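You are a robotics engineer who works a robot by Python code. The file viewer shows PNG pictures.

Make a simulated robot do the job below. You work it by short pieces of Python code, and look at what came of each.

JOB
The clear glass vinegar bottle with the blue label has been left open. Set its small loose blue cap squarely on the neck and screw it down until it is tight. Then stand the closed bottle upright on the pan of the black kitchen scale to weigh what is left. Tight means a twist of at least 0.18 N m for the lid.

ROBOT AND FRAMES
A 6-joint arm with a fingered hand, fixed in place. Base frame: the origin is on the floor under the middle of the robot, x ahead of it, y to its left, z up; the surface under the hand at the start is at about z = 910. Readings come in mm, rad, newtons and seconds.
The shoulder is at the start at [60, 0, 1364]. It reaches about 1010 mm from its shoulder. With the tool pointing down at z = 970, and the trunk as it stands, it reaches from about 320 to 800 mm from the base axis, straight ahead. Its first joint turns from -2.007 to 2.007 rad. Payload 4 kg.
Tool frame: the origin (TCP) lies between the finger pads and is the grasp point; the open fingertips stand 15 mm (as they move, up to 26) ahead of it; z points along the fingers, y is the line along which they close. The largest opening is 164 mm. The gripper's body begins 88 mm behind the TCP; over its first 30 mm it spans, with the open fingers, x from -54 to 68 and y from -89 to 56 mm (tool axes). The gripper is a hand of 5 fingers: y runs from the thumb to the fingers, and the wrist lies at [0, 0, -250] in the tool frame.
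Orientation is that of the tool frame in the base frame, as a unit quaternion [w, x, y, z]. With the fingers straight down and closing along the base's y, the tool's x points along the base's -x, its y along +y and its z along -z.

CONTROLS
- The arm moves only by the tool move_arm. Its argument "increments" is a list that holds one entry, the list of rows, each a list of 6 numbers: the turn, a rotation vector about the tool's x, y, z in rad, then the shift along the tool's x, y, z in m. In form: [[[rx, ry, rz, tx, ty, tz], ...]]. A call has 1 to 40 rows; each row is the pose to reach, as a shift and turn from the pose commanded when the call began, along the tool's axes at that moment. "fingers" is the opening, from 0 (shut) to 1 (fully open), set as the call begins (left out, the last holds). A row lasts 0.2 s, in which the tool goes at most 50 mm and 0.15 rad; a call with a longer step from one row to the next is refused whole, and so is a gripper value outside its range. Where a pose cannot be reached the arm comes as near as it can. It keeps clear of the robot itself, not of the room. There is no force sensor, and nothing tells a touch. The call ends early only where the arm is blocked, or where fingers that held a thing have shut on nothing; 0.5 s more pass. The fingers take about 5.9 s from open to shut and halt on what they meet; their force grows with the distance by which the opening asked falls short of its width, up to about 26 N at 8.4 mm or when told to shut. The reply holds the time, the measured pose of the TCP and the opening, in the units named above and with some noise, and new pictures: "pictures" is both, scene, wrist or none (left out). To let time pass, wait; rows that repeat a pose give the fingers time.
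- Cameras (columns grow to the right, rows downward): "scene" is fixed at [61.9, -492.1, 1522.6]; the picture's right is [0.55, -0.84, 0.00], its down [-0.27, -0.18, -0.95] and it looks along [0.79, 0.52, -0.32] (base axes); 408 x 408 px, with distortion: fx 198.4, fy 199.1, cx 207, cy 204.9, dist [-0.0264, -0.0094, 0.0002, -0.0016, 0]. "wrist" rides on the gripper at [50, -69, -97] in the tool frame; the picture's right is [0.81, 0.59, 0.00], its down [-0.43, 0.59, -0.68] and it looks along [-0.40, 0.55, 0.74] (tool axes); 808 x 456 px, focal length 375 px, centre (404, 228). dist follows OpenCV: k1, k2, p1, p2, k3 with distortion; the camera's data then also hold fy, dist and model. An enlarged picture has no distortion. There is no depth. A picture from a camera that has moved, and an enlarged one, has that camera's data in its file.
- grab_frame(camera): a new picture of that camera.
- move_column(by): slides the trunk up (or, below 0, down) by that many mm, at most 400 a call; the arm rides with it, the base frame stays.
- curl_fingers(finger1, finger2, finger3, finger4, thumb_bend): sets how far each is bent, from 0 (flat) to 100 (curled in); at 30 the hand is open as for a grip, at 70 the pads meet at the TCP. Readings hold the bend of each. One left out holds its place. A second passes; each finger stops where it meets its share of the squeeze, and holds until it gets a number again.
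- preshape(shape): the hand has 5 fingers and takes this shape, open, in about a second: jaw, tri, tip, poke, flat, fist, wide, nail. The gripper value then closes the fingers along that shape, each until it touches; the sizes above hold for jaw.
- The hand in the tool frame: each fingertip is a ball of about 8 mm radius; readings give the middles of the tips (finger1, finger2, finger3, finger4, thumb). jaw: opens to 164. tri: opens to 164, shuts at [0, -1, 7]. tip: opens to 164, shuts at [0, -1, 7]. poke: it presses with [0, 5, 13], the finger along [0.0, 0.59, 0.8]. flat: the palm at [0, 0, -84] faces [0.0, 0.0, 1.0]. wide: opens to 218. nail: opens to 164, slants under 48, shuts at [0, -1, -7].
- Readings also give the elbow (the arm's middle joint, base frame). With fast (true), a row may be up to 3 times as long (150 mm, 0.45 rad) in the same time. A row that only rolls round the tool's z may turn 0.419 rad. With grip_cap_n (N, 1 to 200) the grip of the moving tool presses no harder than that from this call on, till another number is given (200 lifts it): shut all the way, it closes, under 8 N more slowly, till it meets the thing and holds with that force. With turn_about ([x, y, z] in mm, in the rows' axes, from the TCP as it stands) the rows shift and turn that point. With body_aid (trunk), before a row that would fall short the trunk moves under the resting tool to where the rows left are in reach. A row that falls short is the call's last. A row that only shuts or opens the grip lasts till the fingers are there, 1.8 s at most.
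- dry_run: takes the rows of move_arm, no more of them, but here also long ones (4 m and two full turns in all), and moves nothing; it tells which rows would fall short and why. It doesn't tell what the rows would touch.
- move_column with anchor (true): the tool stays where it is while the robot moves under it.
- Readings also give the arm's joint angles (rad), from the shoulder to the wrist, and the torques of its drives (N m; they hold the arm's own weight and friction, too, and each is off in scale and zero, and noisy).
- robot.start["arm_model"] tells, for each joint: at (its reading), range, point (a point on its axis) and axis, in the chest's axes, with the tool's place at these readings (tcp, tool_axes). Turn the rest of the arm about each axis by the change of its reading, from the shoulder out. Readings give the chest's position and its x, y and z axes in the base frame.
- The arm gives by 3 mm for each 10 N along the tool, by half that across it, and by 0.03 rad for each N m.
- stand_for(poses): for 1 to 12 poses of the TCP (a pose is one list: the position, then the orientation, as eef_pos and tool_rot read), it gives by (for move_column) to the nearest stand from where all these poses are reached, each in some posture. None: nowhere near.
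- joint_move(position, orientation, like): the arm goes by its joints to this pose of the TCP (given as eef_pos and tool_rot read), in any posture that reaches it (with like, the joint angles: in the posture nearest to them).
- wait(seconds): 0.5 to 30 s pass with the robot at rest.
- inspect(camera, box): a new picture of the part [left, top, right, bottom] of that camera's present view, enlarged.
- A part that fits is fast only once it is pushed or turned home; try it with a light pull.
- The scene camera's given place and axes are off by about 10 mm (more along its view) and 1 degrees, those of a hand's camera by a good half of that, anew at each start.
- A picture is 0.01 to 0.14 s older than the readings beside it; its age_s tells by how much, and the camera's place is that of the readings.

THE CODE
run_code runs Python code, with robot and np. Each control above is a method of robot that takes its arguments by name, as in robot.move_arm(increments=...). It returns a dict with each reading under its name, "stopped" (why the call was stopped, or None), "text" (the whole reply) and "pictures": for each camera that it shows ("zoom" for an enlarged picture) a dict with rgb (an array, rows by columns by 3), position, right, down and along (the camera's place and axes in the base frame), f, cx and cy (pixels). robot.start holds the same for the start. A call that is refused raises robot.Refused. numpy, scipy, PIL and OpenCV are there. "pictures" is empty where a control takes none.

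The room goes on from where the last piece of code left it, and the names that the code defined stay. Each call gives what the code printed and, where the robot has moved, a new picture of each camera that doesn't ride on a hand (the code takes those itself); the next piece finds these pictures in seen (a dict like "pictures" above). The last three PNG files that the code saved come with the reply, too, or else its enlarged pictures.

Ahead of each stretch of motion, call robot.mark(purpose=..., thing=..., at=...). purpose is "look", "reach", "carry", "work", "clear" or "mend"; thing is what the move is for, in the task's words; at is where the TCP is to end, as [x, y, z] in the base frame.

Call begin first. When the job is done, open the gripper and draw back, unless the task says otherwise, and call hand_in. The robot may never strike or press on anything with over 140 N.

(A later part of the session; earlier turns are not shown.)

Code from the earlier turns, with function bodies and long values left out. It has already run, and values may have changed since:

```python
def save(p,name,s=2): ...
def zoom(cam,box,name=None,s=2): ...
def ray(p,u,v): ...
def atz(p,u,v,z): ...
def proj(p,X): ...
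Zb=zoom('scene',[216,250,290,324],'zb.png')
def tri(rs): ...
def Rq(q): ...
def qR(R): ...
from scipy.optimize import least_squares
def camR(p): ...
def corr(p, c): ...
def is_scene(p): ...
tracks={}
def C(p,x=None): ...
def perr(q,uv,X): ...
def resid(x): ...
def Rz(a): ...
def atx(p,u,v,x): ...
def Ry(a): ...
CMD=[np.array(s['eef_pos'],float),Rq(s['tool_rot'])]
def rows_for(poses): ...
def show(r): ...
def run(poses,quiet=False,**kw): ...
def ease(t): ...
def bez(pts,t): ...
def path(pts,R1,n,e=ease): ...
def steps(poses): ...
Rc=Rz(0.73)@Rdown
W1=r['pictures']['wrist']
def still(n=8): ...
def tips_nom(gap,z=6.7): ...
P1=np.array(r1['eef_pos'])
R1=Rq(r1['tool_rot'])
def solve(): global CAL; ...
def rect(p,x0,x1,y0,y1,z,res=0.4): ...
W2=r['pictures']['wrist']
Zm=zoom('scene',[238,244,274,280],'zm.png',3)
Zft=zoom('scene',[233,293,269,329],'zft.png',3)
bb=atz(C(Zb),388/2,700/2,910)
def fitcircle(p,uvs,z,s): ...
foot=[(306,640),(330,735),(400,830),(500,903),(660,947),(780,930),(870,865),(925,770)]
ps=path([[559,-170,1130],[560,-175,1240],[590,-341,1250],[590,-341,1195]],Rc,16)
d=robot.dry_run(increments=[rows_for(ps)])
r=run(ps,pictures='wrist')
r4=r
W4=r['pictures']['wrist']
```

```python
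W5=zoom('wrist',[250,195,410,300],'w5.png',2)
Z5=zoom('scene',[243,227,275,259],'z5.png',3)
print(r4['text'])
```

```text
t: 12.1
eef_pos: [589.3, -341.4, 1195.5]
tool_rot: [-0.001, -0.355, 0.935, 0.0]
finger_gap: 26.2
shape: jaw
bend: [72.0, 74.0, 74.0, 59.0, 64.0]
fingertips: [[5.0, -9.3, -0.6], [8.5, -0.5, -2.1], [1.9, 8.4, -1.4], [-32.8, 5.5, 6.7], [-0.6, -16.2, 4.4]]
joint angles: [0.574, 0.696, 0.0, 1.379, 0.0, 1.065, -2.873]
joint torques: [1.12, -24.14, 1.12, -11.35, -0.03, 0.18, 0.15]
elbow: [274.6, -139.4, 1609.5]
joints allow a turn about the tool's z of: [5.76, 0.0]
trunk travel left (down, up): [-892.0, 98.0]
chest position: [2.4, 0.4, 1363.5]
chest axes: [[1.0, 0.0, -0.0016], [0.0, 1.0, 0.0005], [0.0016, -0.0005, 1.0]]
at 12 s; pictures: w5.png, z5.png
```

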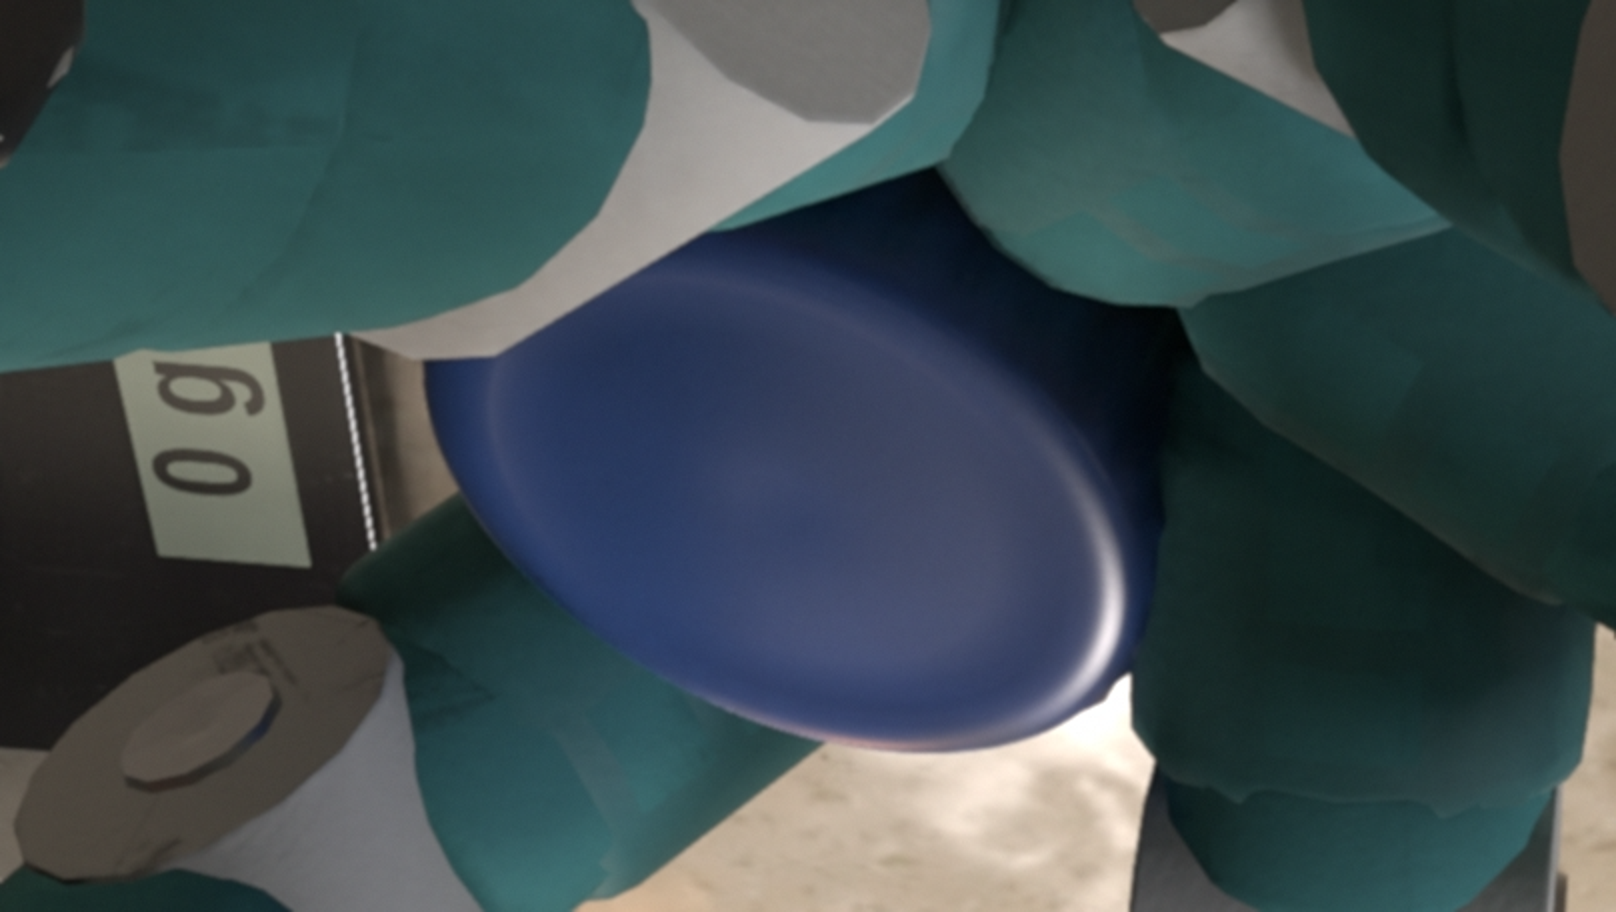

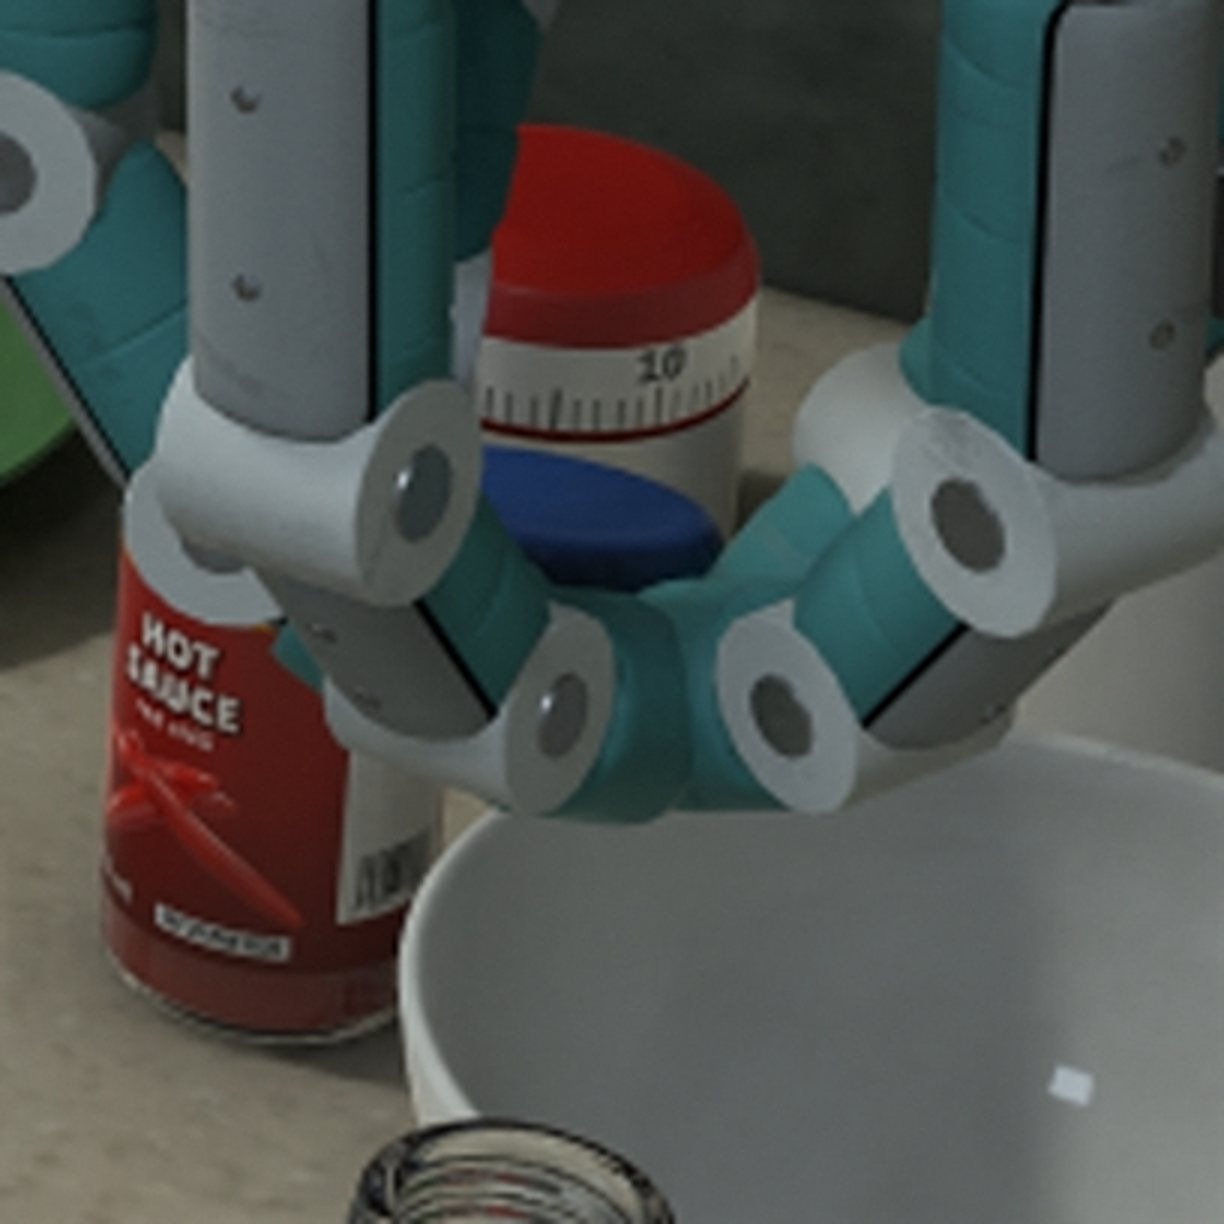

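```python
P4=np.array(r4['eef_pos']);R4=Rq(r4['tool_rot'])
tracks['d0'].append((W5,np.array([311,568])/2)); tracks['d1'].append((W5,np.array([159,555])/2))
solve()
def circ_pts(c,n,r,N=360):
    n=n/np.linalg.norm(n); a=np.cross(n,[1,0,0]); a/=np.linalg.norm(a); b=np.cross(n,a)
    t=np.linspace(0,2*np.pi,N,endpoint=False)
    return c+r*(np.outer(np.cos(t),a)+np.outer(np.sin(t),b))
def circ_res(c,n,r,obs):
    n=n/np.linalg.norm(n); out=[]
    for p,s_,uvs in obs:
        q=C(p)
        for u,v in uvs:
            o,d=ray(q,u/s_,v/s_); X=o+d*((c-o)@n)/(d@n); out.append(np.linalg.norm(X-c)-r)
    return out
obs=[(W5,2,[(428,380),(440,440),(490,530),(580,620),(700,695),(820,738),(950,750),(1070,715),(1135,640),(1135,520),(1040,390),(900,290),(760,243)]),(Z5,3,[(490,447),(570,453),(650,475),(705,515)])]
f=least_squares(lambda x:circ_res(x[:3],np.array([x[3],x[4],1]),x[5],obs)+[(x[5]-14.8)],list(P4+R4@[-15,0,-5])+[.2,.2,15])
print(f.x, np.round(f.fun,1)); nn=np.array([f.x[3],f.x[4],1]);nn/=np.linalg.norm(nn)
print('tool',R4.T@(f.x[:3]-P4),R4.T@nn,np.degrees(np.arccos(nn[2])))
Wm=zoom('wrist',[320,85,440,175],'wm.png',2)
```

```text
[-1.101 -0.307  0.407] [13.975  8.403  3.375] [ 0.232  0.083 -0.56 ] [ 9.523 -2.665  7.965] 0.41124375952327463
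[-1.1 -0.3  0.4  1.4  0.8  0.2  0.4  0.1 -0.9  1.6 -0.4  0.9  0.1 -0.4 -0.6 -0.4 -0.1  0.1  0.3  0.3  0.3 -0.5  0.8  0.3 -0.5 -1.   0.   0.5  0.1 -0.  -0.1
  0.3 -1.   0.1 -0.1  0.1  0.6  0.5 -1.  -0.1 -0.8  0.3  0.2  0.2  0.1 -0.5 -1.1  0.1  0.1  0.6 -0.  -0.2  0.2 -0.4  0.1  0.1 -0.   0.   0.2 -0.1  0.2  0.
  0.   0.  -0.   0.1 -0.   0.1 -0.   0.  -0.1  0.1 -0.1  0.  -0.   0.2  0.6 -0.1 -0.2 -0.2  0.7]
d0 (array([732.68 , -18.709, 928.42 ]), [0.26040983690535724, 0.366911002276396, 0.11784958666241586])
d1 (array([757.095, -18.278, 927.789]), [0.20410856305716255, 0.16719017187999852, 0.042178840288954966])
d2 (array([756.646, -78.995, 928.042]), [0.07509107527406696, 0.07509107527409035])
d3 (array([732.459, -78.428, 927.814]), [0.08905747533079657, 0.08905747533081775])
cap (array([ 559.805, -170.423,  928.94 ]), [0.599268265751515, 0.22084164447306165, 0.7354402452531271])
[ 604.727 -333.388 1200.32     0.182    0.051   13.995] [ 0.4  0.  -0.4 -0.6 -0.3  0.1  0.3  0.1 -0.1 -0.2 -0.3  0.1  0.3 -0.1  0.5  0.1 -0.8 -0.8]
tool [-16.848  -4.243  -4.855] [-0.166 -0.081 -0.983] 10.728757677365447
at 12 s; pictures: wm.png
```

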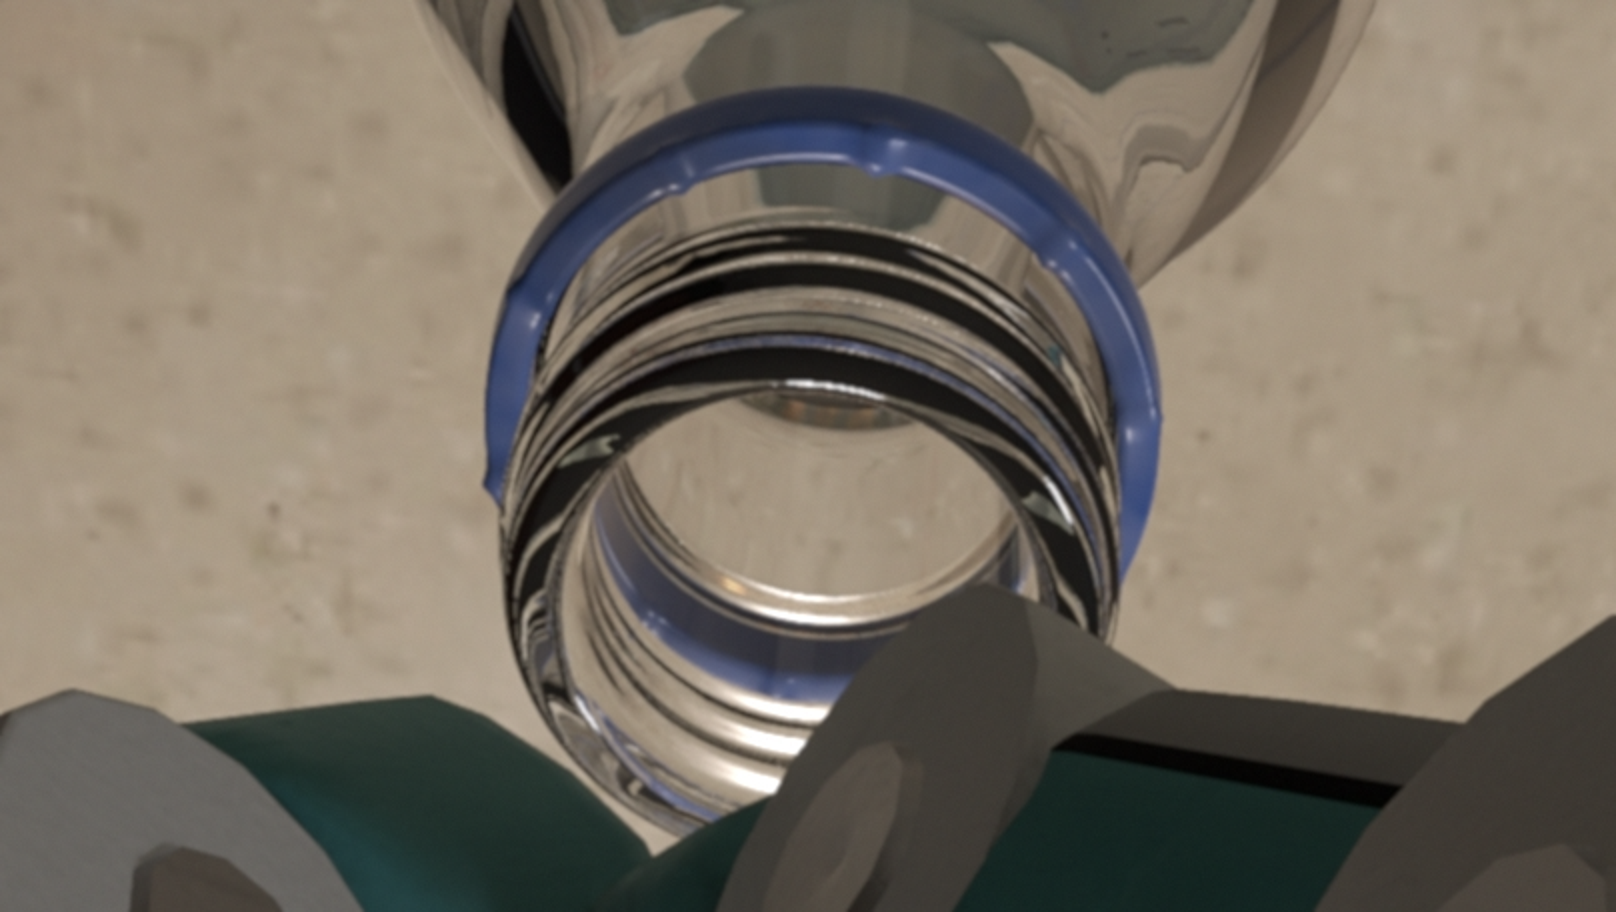

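```python
ring_obs=[(Wm,2,[(508,290),(560,195),(640,130),(730,95),(820,85),(920,100),(1010,142),(1085,207),(1135,290)]),(Zm,3,[(452,685),(490,727),(560,761),(640,773),(700,767),(750,742),(774,708)])]
mouth_obs=[(Wm,2,[(512,630),(545,730),(600,790),(680,835),(1105,620),(800,345)]),(Zm,3,[(485,475),(530,432),(600,420),(680,436),(740,475),(764,520)])]
for o in (ring_obs,mouth_obs):
    f=least_squares(lambda x:circ_res(x[:3],np.array([0,0,1.]),x[3],o),[591,-341,1130,15]); print(f.x,np.round(f.fun,1))
ps=path([[585,-300,1215],[548,-178,1220],[546,-178,1100],[546,-178,927.5]],Rc,16)
print(steps(ps)); print(np.array([p[0] for p in ps]).round())
robot.mark(purpose='mend',thing='small loose blue cap',at=[546,-178,928])
r=run(ps,pictures='wrist'); r6=r
W6=r['pictures']['wrist']; save(W6,'w6.png',2)
Z6=zoom('scene',[186,276,226,316],'z6.png',2)
```

```text
[ 591.289 -340.91  1124.653   15.996] [-0.3  0.1  0.3  0.4  0.5  0.5  0.4  0.2 -0.2 -0.1  0.2  0.2 -0.1 -0.3 -0.8 -1. ]
[ 590.945 -341.075 1143.051   12.683] [ 0.1  0.  -0.4 -0.9 -0.2  0.7  0.4  0.4  0.5  0.2 -0.4 -0.4]
(np.float64(41.0420934993498), 0.0)
[[ 590. -339. 1196.]
 [ 589. -333. 1198.]
 [ 587. -322. 1201.]
 [ 583. -306. 1204.]
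 [ 578. -286. 1204.]
 [ 572. -263. 1199.]
 [ 565. -240. 1188.]
 [ 559. -219. 1169.]
 [ 554. -202. 1142.]
 [ 550. -190. 1107.]
 [ 548. -183. 1067.]
 [ 547. -180. 1027.]
 [ 546. -178.  988.]
 [ 546. -178.  957.]
 [ 546. -178.  935.]
 [ 546. -178.  928.]]
stopped None
t 16.6
eef_pos [545.3, -177.1, 928.8]
tool_rot [0.001, -0.356, 0.934, 0.0]
finger_gap 25.9
bend [72.0, 74.0, 74.0, 59.0, 64.0]
fingertips [[5.0, -9.3, -0.6], [8.5, -0.5, -2.1], [2.1, 7.8, -3.2], [-32.8, 5.5, 6.7], [-0.6, -16.2, 4.4]]
joint angles [0.354, 0.967, 0.0, 1.747, 0.01, 0.426, -2.662]
joint torques [1.34, -23.22, 0.96, -7.19, 0.05, 0.19, 0.14]
chest position [1.5, 0.2, 1363.0]
tool z [ 0.002  0.001 -1.   ]
at 17 s; pictures: scene, w6.png, z6.png
```

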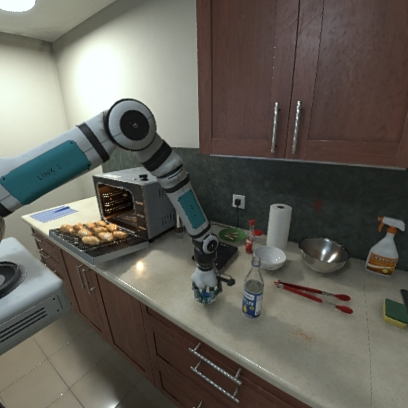

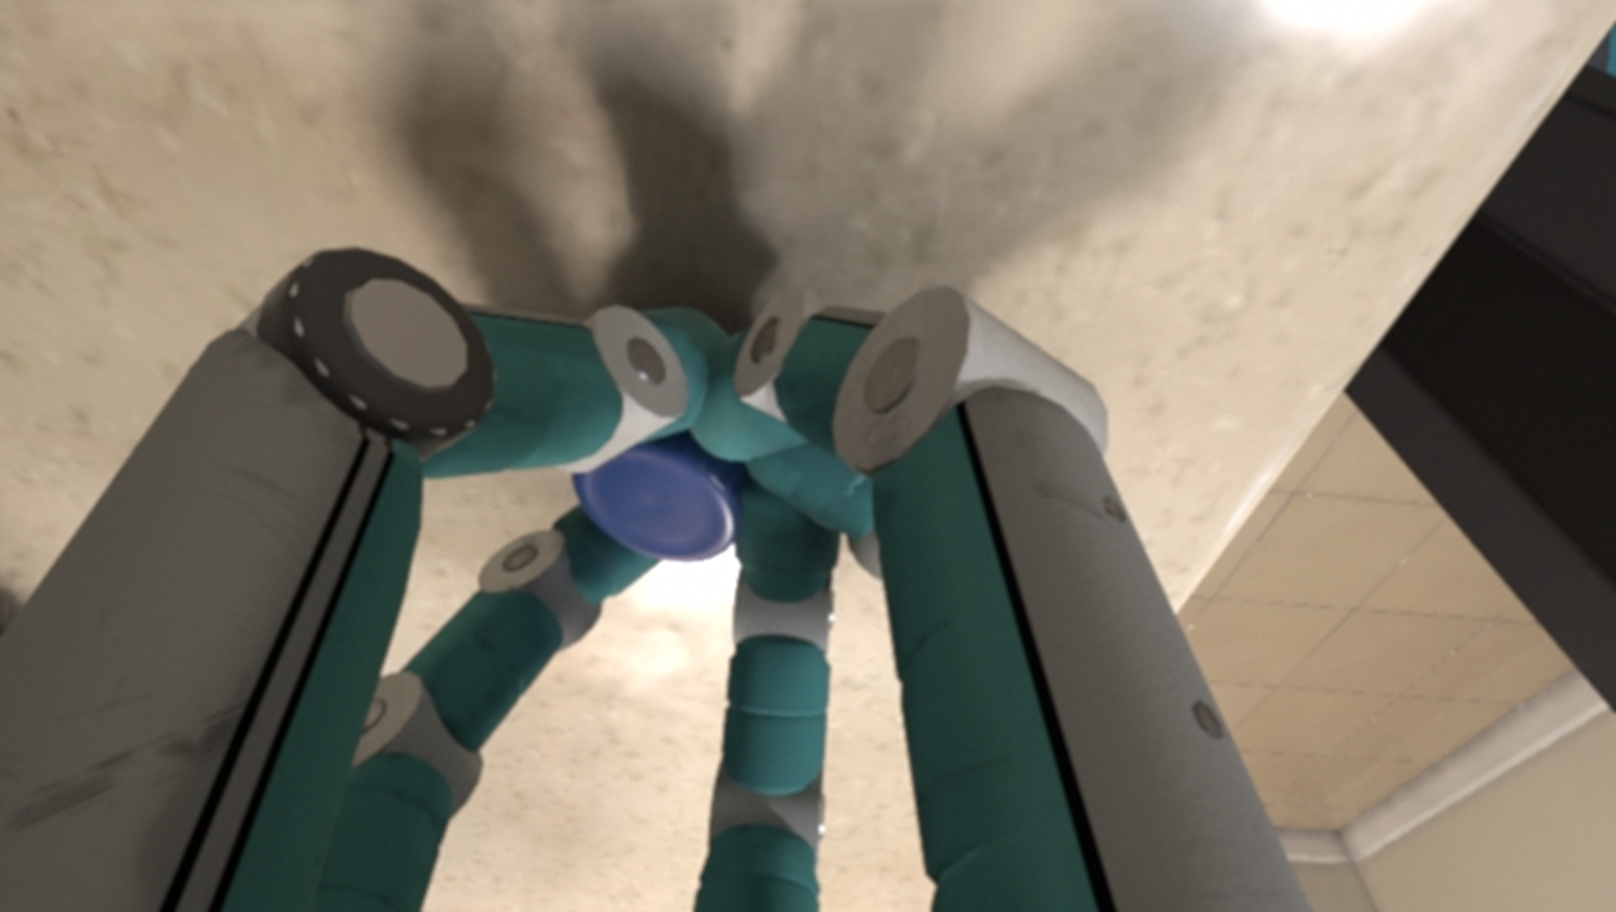

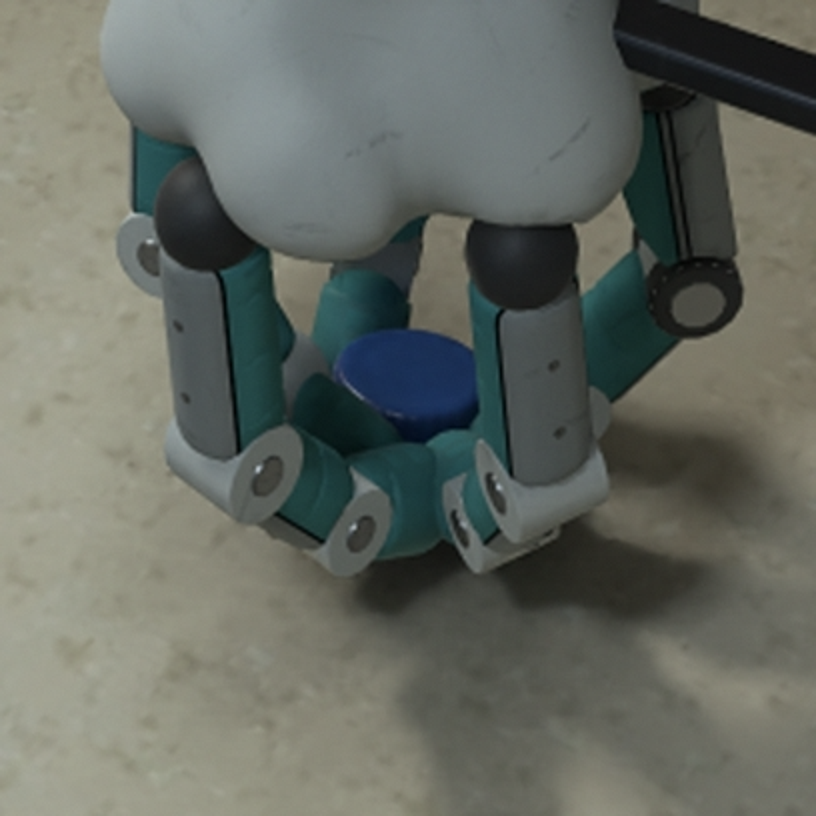

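```python
robot.mark(purpose='mend',thing='small loose blue cap',at=[546,-178,927])
r=run([(CMD[0]+[0,0,-1.2],Rc)],fingers=0.38,pictures='wrist'); r7=r
W7=r['pictures']['wrist']; save(W7,'w7.png',2)
Z7=zoom('scene',[186,276,226,316],'z7.png',2)
```

```text
stopped None
t 17.3
eef_pos [546.3, -179.2, 928.1]
tool_rot [0.001, -0.356, 0.934, 0.0]
finger_gap 28.0
bend [71.0, 72.0, 72.0, 58.0, 63.0]
fingertips [[6.8, -9.4, 0.9], [10.7, 2.2, -0.8], [0.7, 10.7, -1.4], [-35.7, 6.6, 8.2], [0.1, -20.3, 4.9]]
joint angles [0.356, 0.97, 0.0, 1.744, 0.01, 0.426, -2.663]
joint torques [1.29, -23.92, 0.89, -6.46, -0.03, 0.09, 0.16]
chest position [1.5, 0.2, 1363.0]
tool z [ 0.002  0.001 -1.   ]
at 18 s; pictures: scene, w7.png, z7.png
```

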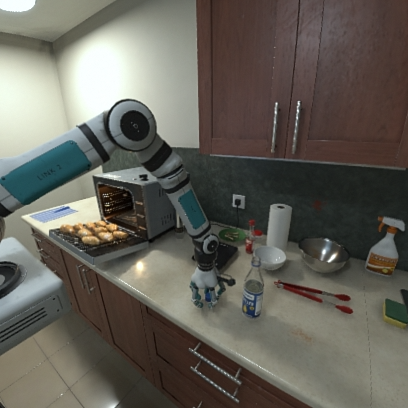

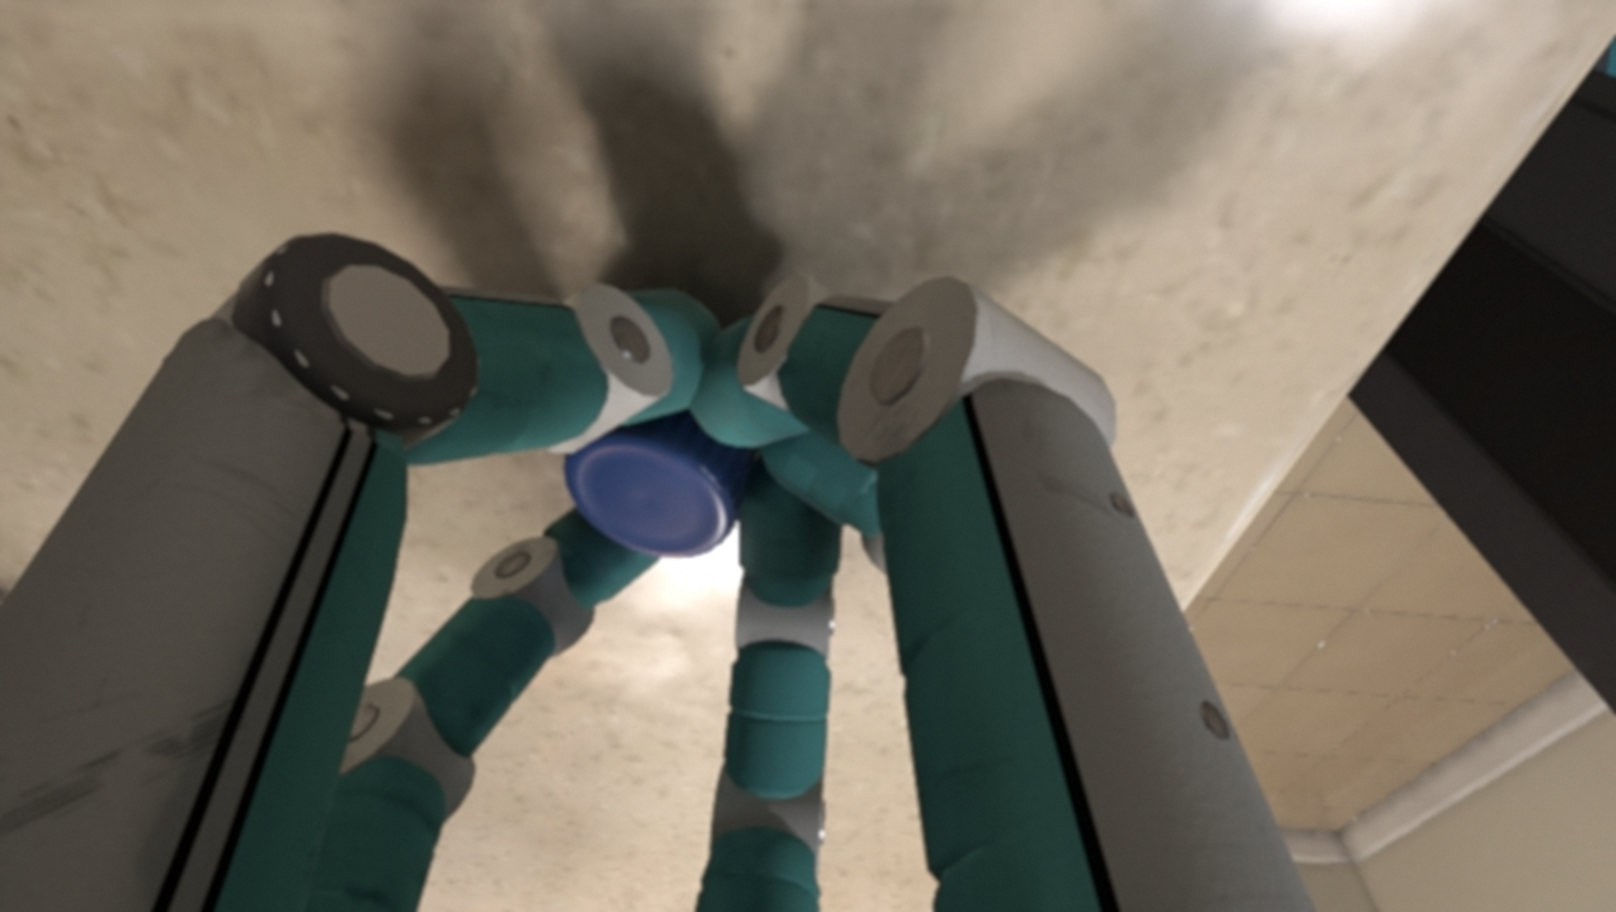

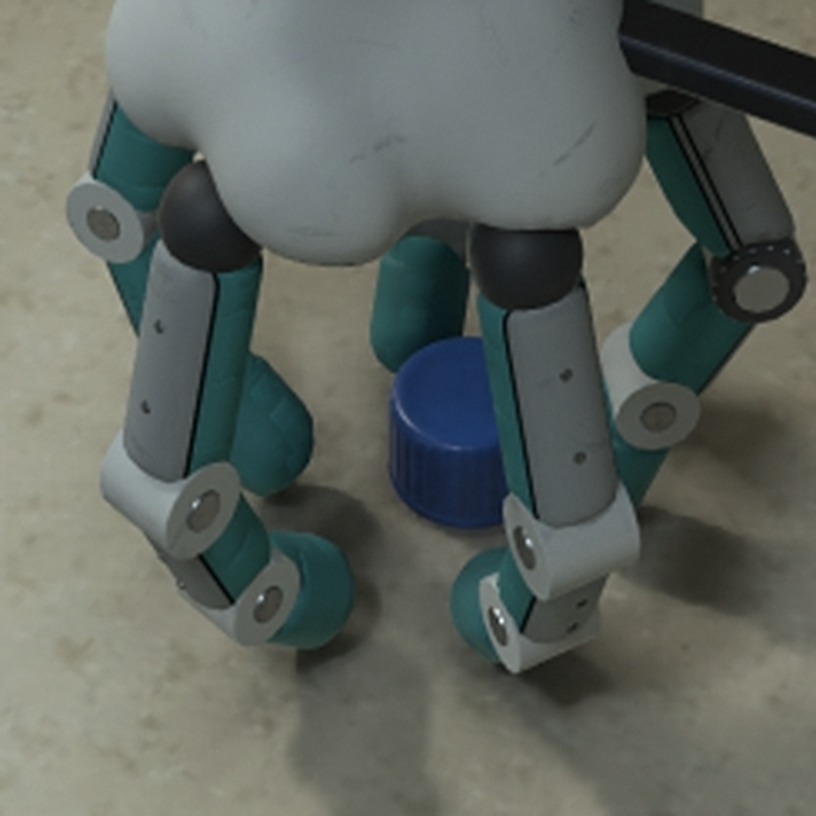

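```python
W8=zoom('wrist',[224,110,504,310],'w8.png',2)
Z8=zoom('scene',[186,276,226,316],'z8.png',2)
```

```text
at 18 s; pictures: w8.png, z8.png
```

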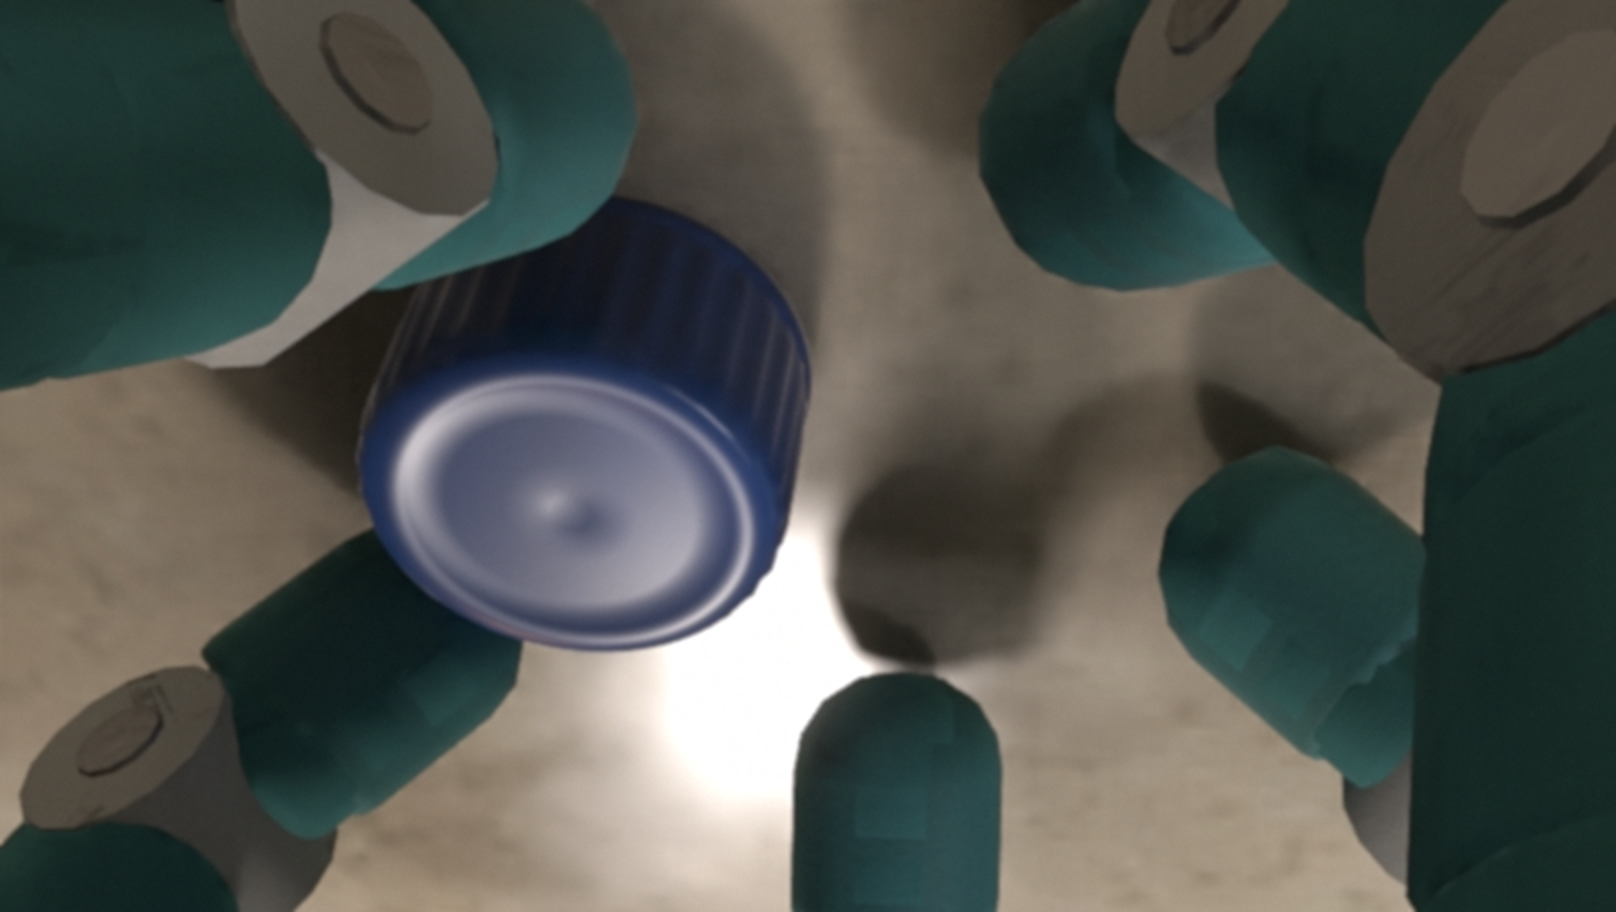

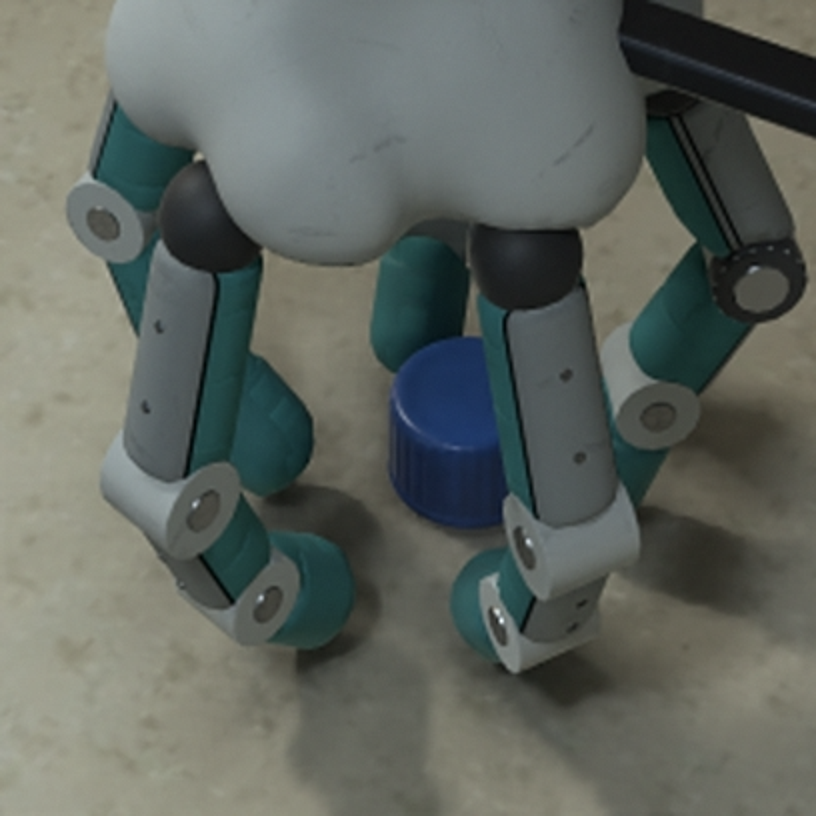

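```python
X,e=tri([ray(C(W8),570/2,508/2),ray(C(Z8),470/2,396/2)]); print(X,e, atz(C(W8),285,254,929),atz(C(Z8),235,198,929))
def toolpose_from_cam(p):
    # tool pose that belongs to a wrist picture
    M=camR(p); M1=camR(W1); Rt=M@(M1.T@R1); Pt=np.array(p['position'])+M@(M1.T@(P1-np.array(W1['position'])))
    return Pt,Rt
Pt,Rt=toolpose_from_cam(W8); print(Pt,CMD[0])
tgt=np.array([X[0],X[1],927.5])-np.array([0,0,0]); tgt[:2]-=0.5*(Pt-CMD[0])[:2]
print(tgt)
robot.mark(purpose='mend',thing='small loose blue cap',at=[float(v) for v in tgt])
r=run(path([tgt],Rc,3),fingers=0.26,quiet=True)
r=run([(tgt,Rc)],fingers=0.16,pictures='wrist'); r9=r
W9=zoom('wrist',[274,140,474,280],'w9.png',2)
Z9=zoom('scene',[186,274,226,314],'z9.png',2)
```

```text
[ 566.851 -178.984  927.808] [1.2658810414922304, 1.265881041492371] [ 565.878 -181.665  929.   ] [ 567.042 -178.368  929.   ]
[ 545.826 -181.076  928.238] [ 546.  -178.   926.3]
[ 566.939 -177.446  927.5  ]
stopped None
t 20.3
eef_pos [566.7, -177.6, 928.6]
tool_rot [0.001, -0.356, 0.934, 0.0]
finger_gap 29.7
bend [64.0, 64.0, 64.0, 64.0, 63.0]
fingertips [[20.1, -5.8, 6.9], [11.7, 16.8, 4.9], [-11.9, 16.4, 4.7], [-19.8, -5.8, 4.7], [-0.1, -20.8, 6.1]]
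joint angles [0.34, 0.997, 0.0, 1.677, 0.01, 0.466, -2.646]
joint torques [1.24, -23.83, 1.03, -7.24, 0.01, 0.12, 0.19]
chest position [1.6, 0.3, 1363.0]
tool z [ 0.002  0.001 -1.   ]
at 20 s; pictures: scene, w9.png, z9.png
```

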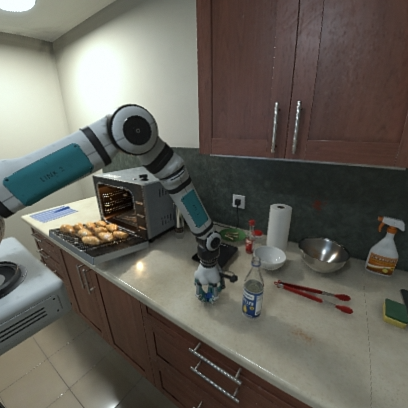

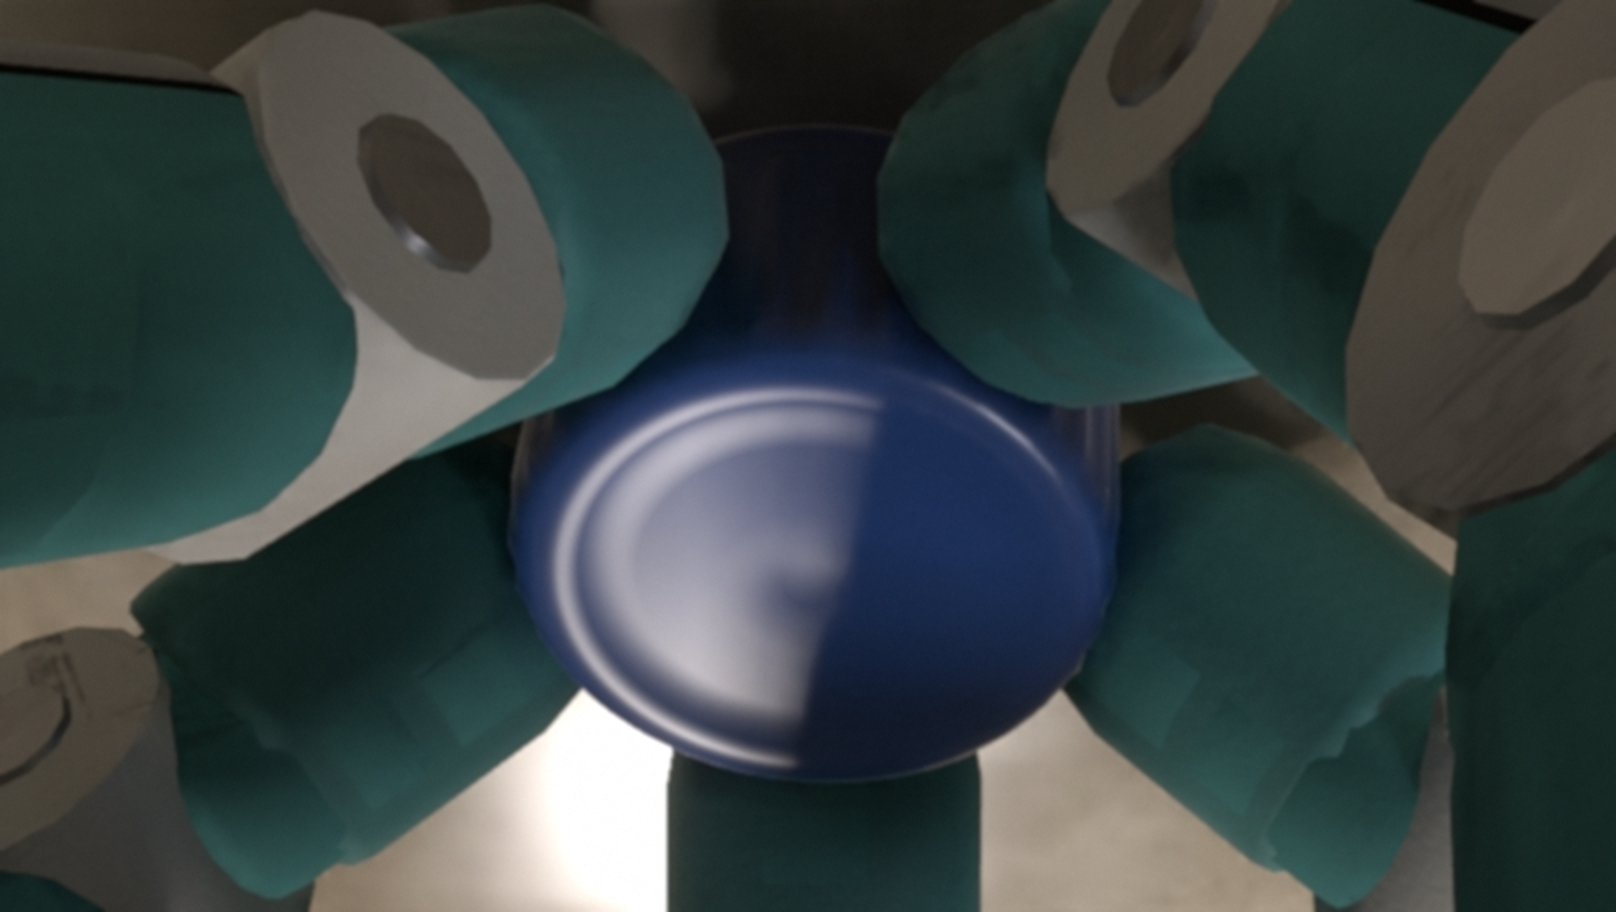

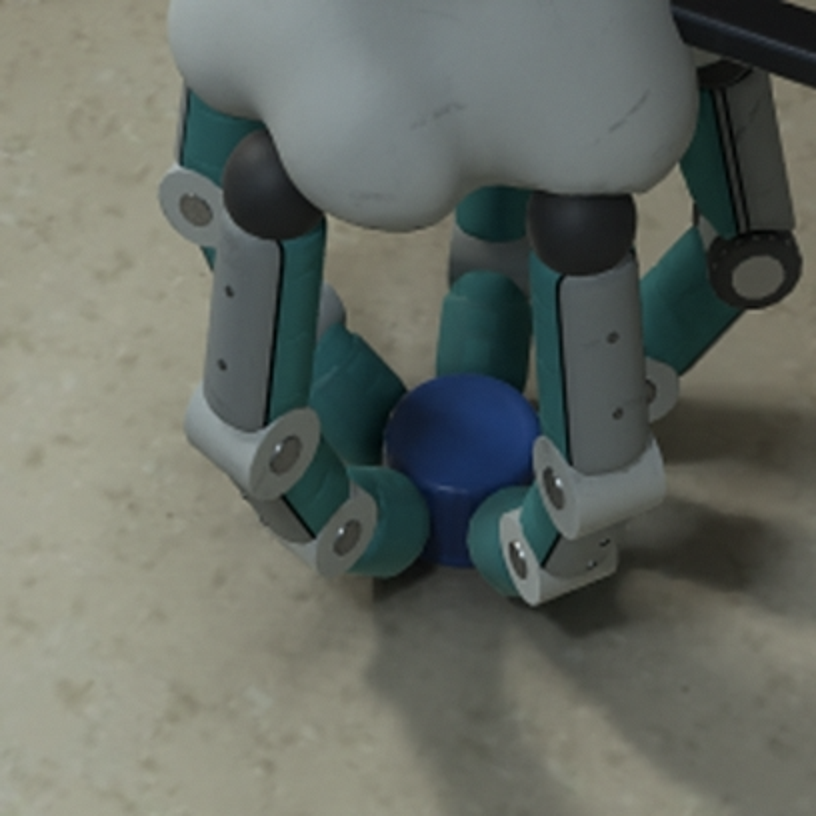

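```python
robot.mark(purpose='carry',thing='small loose blue cap',at=[591,-341,1150])
r=run(path([CMD[0]+[0,0,60]],Rc,5),pictures='wrist'); r10=r
W10=zoom('wrist',[274,140,474,280],'w10.png',2)
```

```text
stopped None
t 21.7
eef_pos [567.3, -177.0, 988.8]
tool_rot [0.001, -0.356, 0.934, 0.0]
finger_gap 30.3
bend [64.0, 64.0, 64.0, 64.0, 63.0]
fingertips [[20.1, -5.8, 6.9], [11.7, 16.8, 4.9], [-11.5, 17.9, 5.7], [-19.8, -5.8, 4.7], [-0.1, -20.8, 6.1]]
joint angles [0.34, 0.857, 0.0, 1.74, 0.009, 0.543, -2.646]
joint torques [0.92, -22.75, 1.14, -8.11, 0.0, 0.21, 0.19]
chest position [1.3, 0.4, 1363.0]
tool z [ 0.002  0.001 -1.   ]
at 22 s; pictures: scene, w10.png
```

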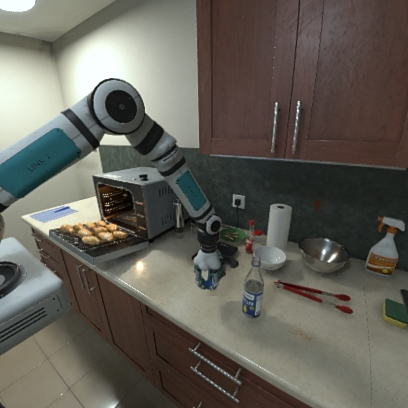

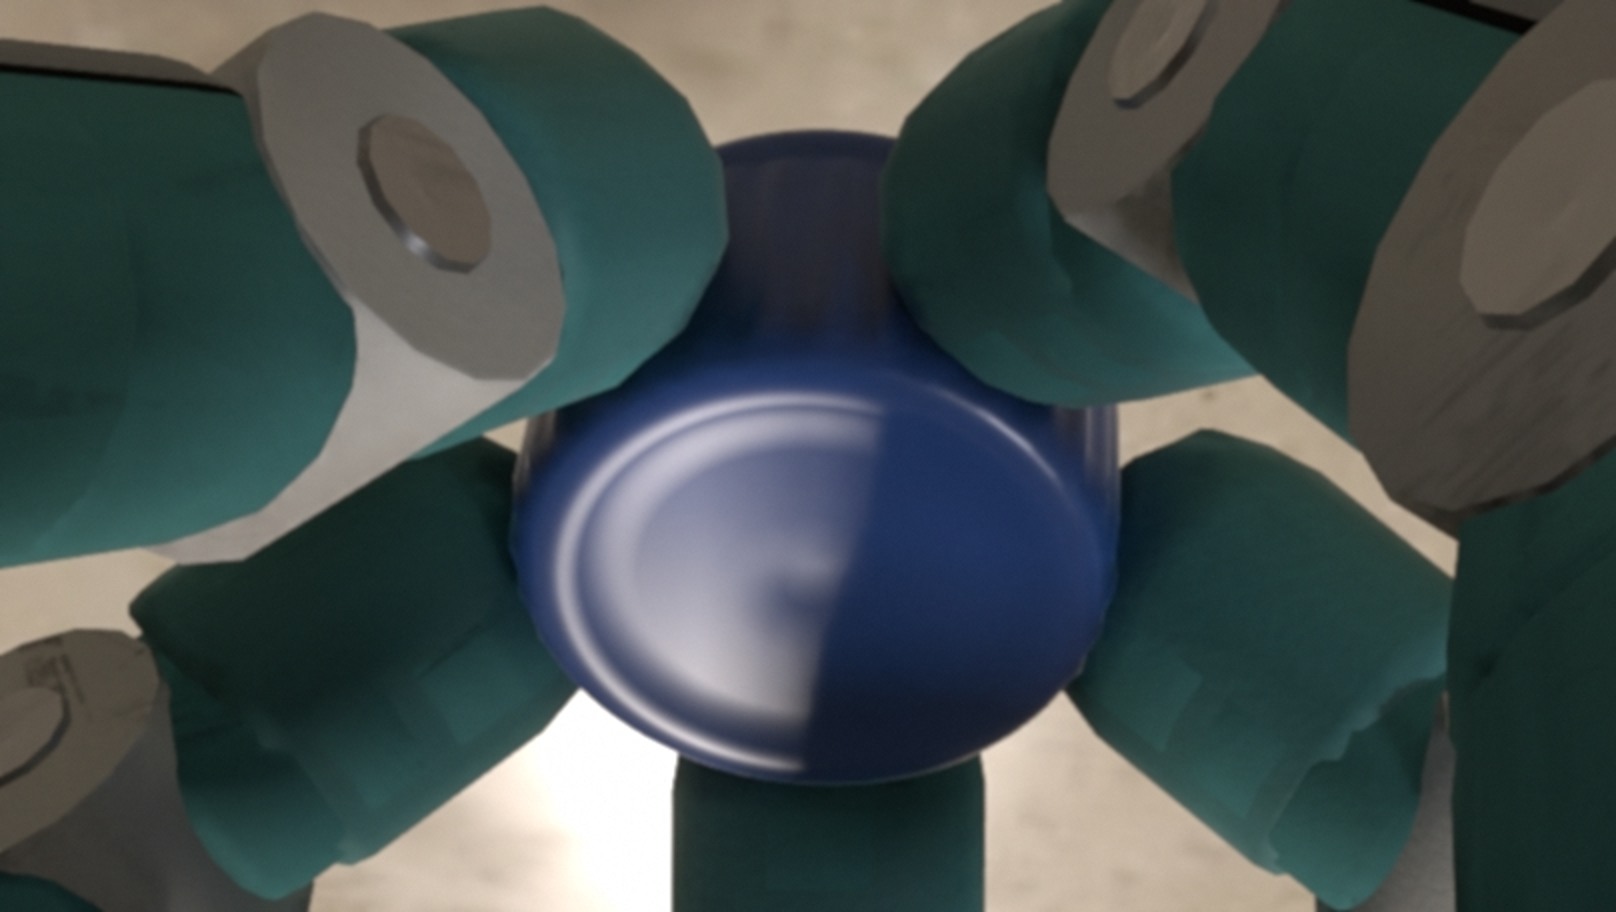

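```python
ps=path([[567,-177,1130],[568,-185,1225],[591,-341,1235],[591,-341,1173]],Rc,14)
print(steps(ps))
r=run(ps,pictures='wrist'); r11=r
W11=zoom('wrist',[274,100,474,280],'w11.png',2)
Z11=zoom('scene',[238,236,274,272],'z11.png',3)
```

```text
(np.float64(38.996589354359806), 0.0)
stopped None
t 25.6
eef_pos [591.1, -341.6, 1173.7]
tool_rot [0.001, -0.356, 0.934, 0.0]
finger_gap 30.3
bend [64.0, 64.0, 64.0, 64.0, 63.0]
fingertips [[19.0, -6.8, 6.0], [13.0, 17.1, 4.6], [-11.8, 16.8, 6.4], [-19.8, -5.8, 4.7], [0.1, -20.0, 6.0]]
joint angles [0.574, 0.726, 0.0, 1.391, 0.005, 1.025, -2.875]
joint torques [1.14, -25.02, 0.93, -10.81, 0.0, 0.07, 0.18]
chest position [2.8, -0.6, 1364.3]
tool z [ 0.002  0.001 -1.   ]
at 26 s; pictures: scene, w11.png, z11.png
```

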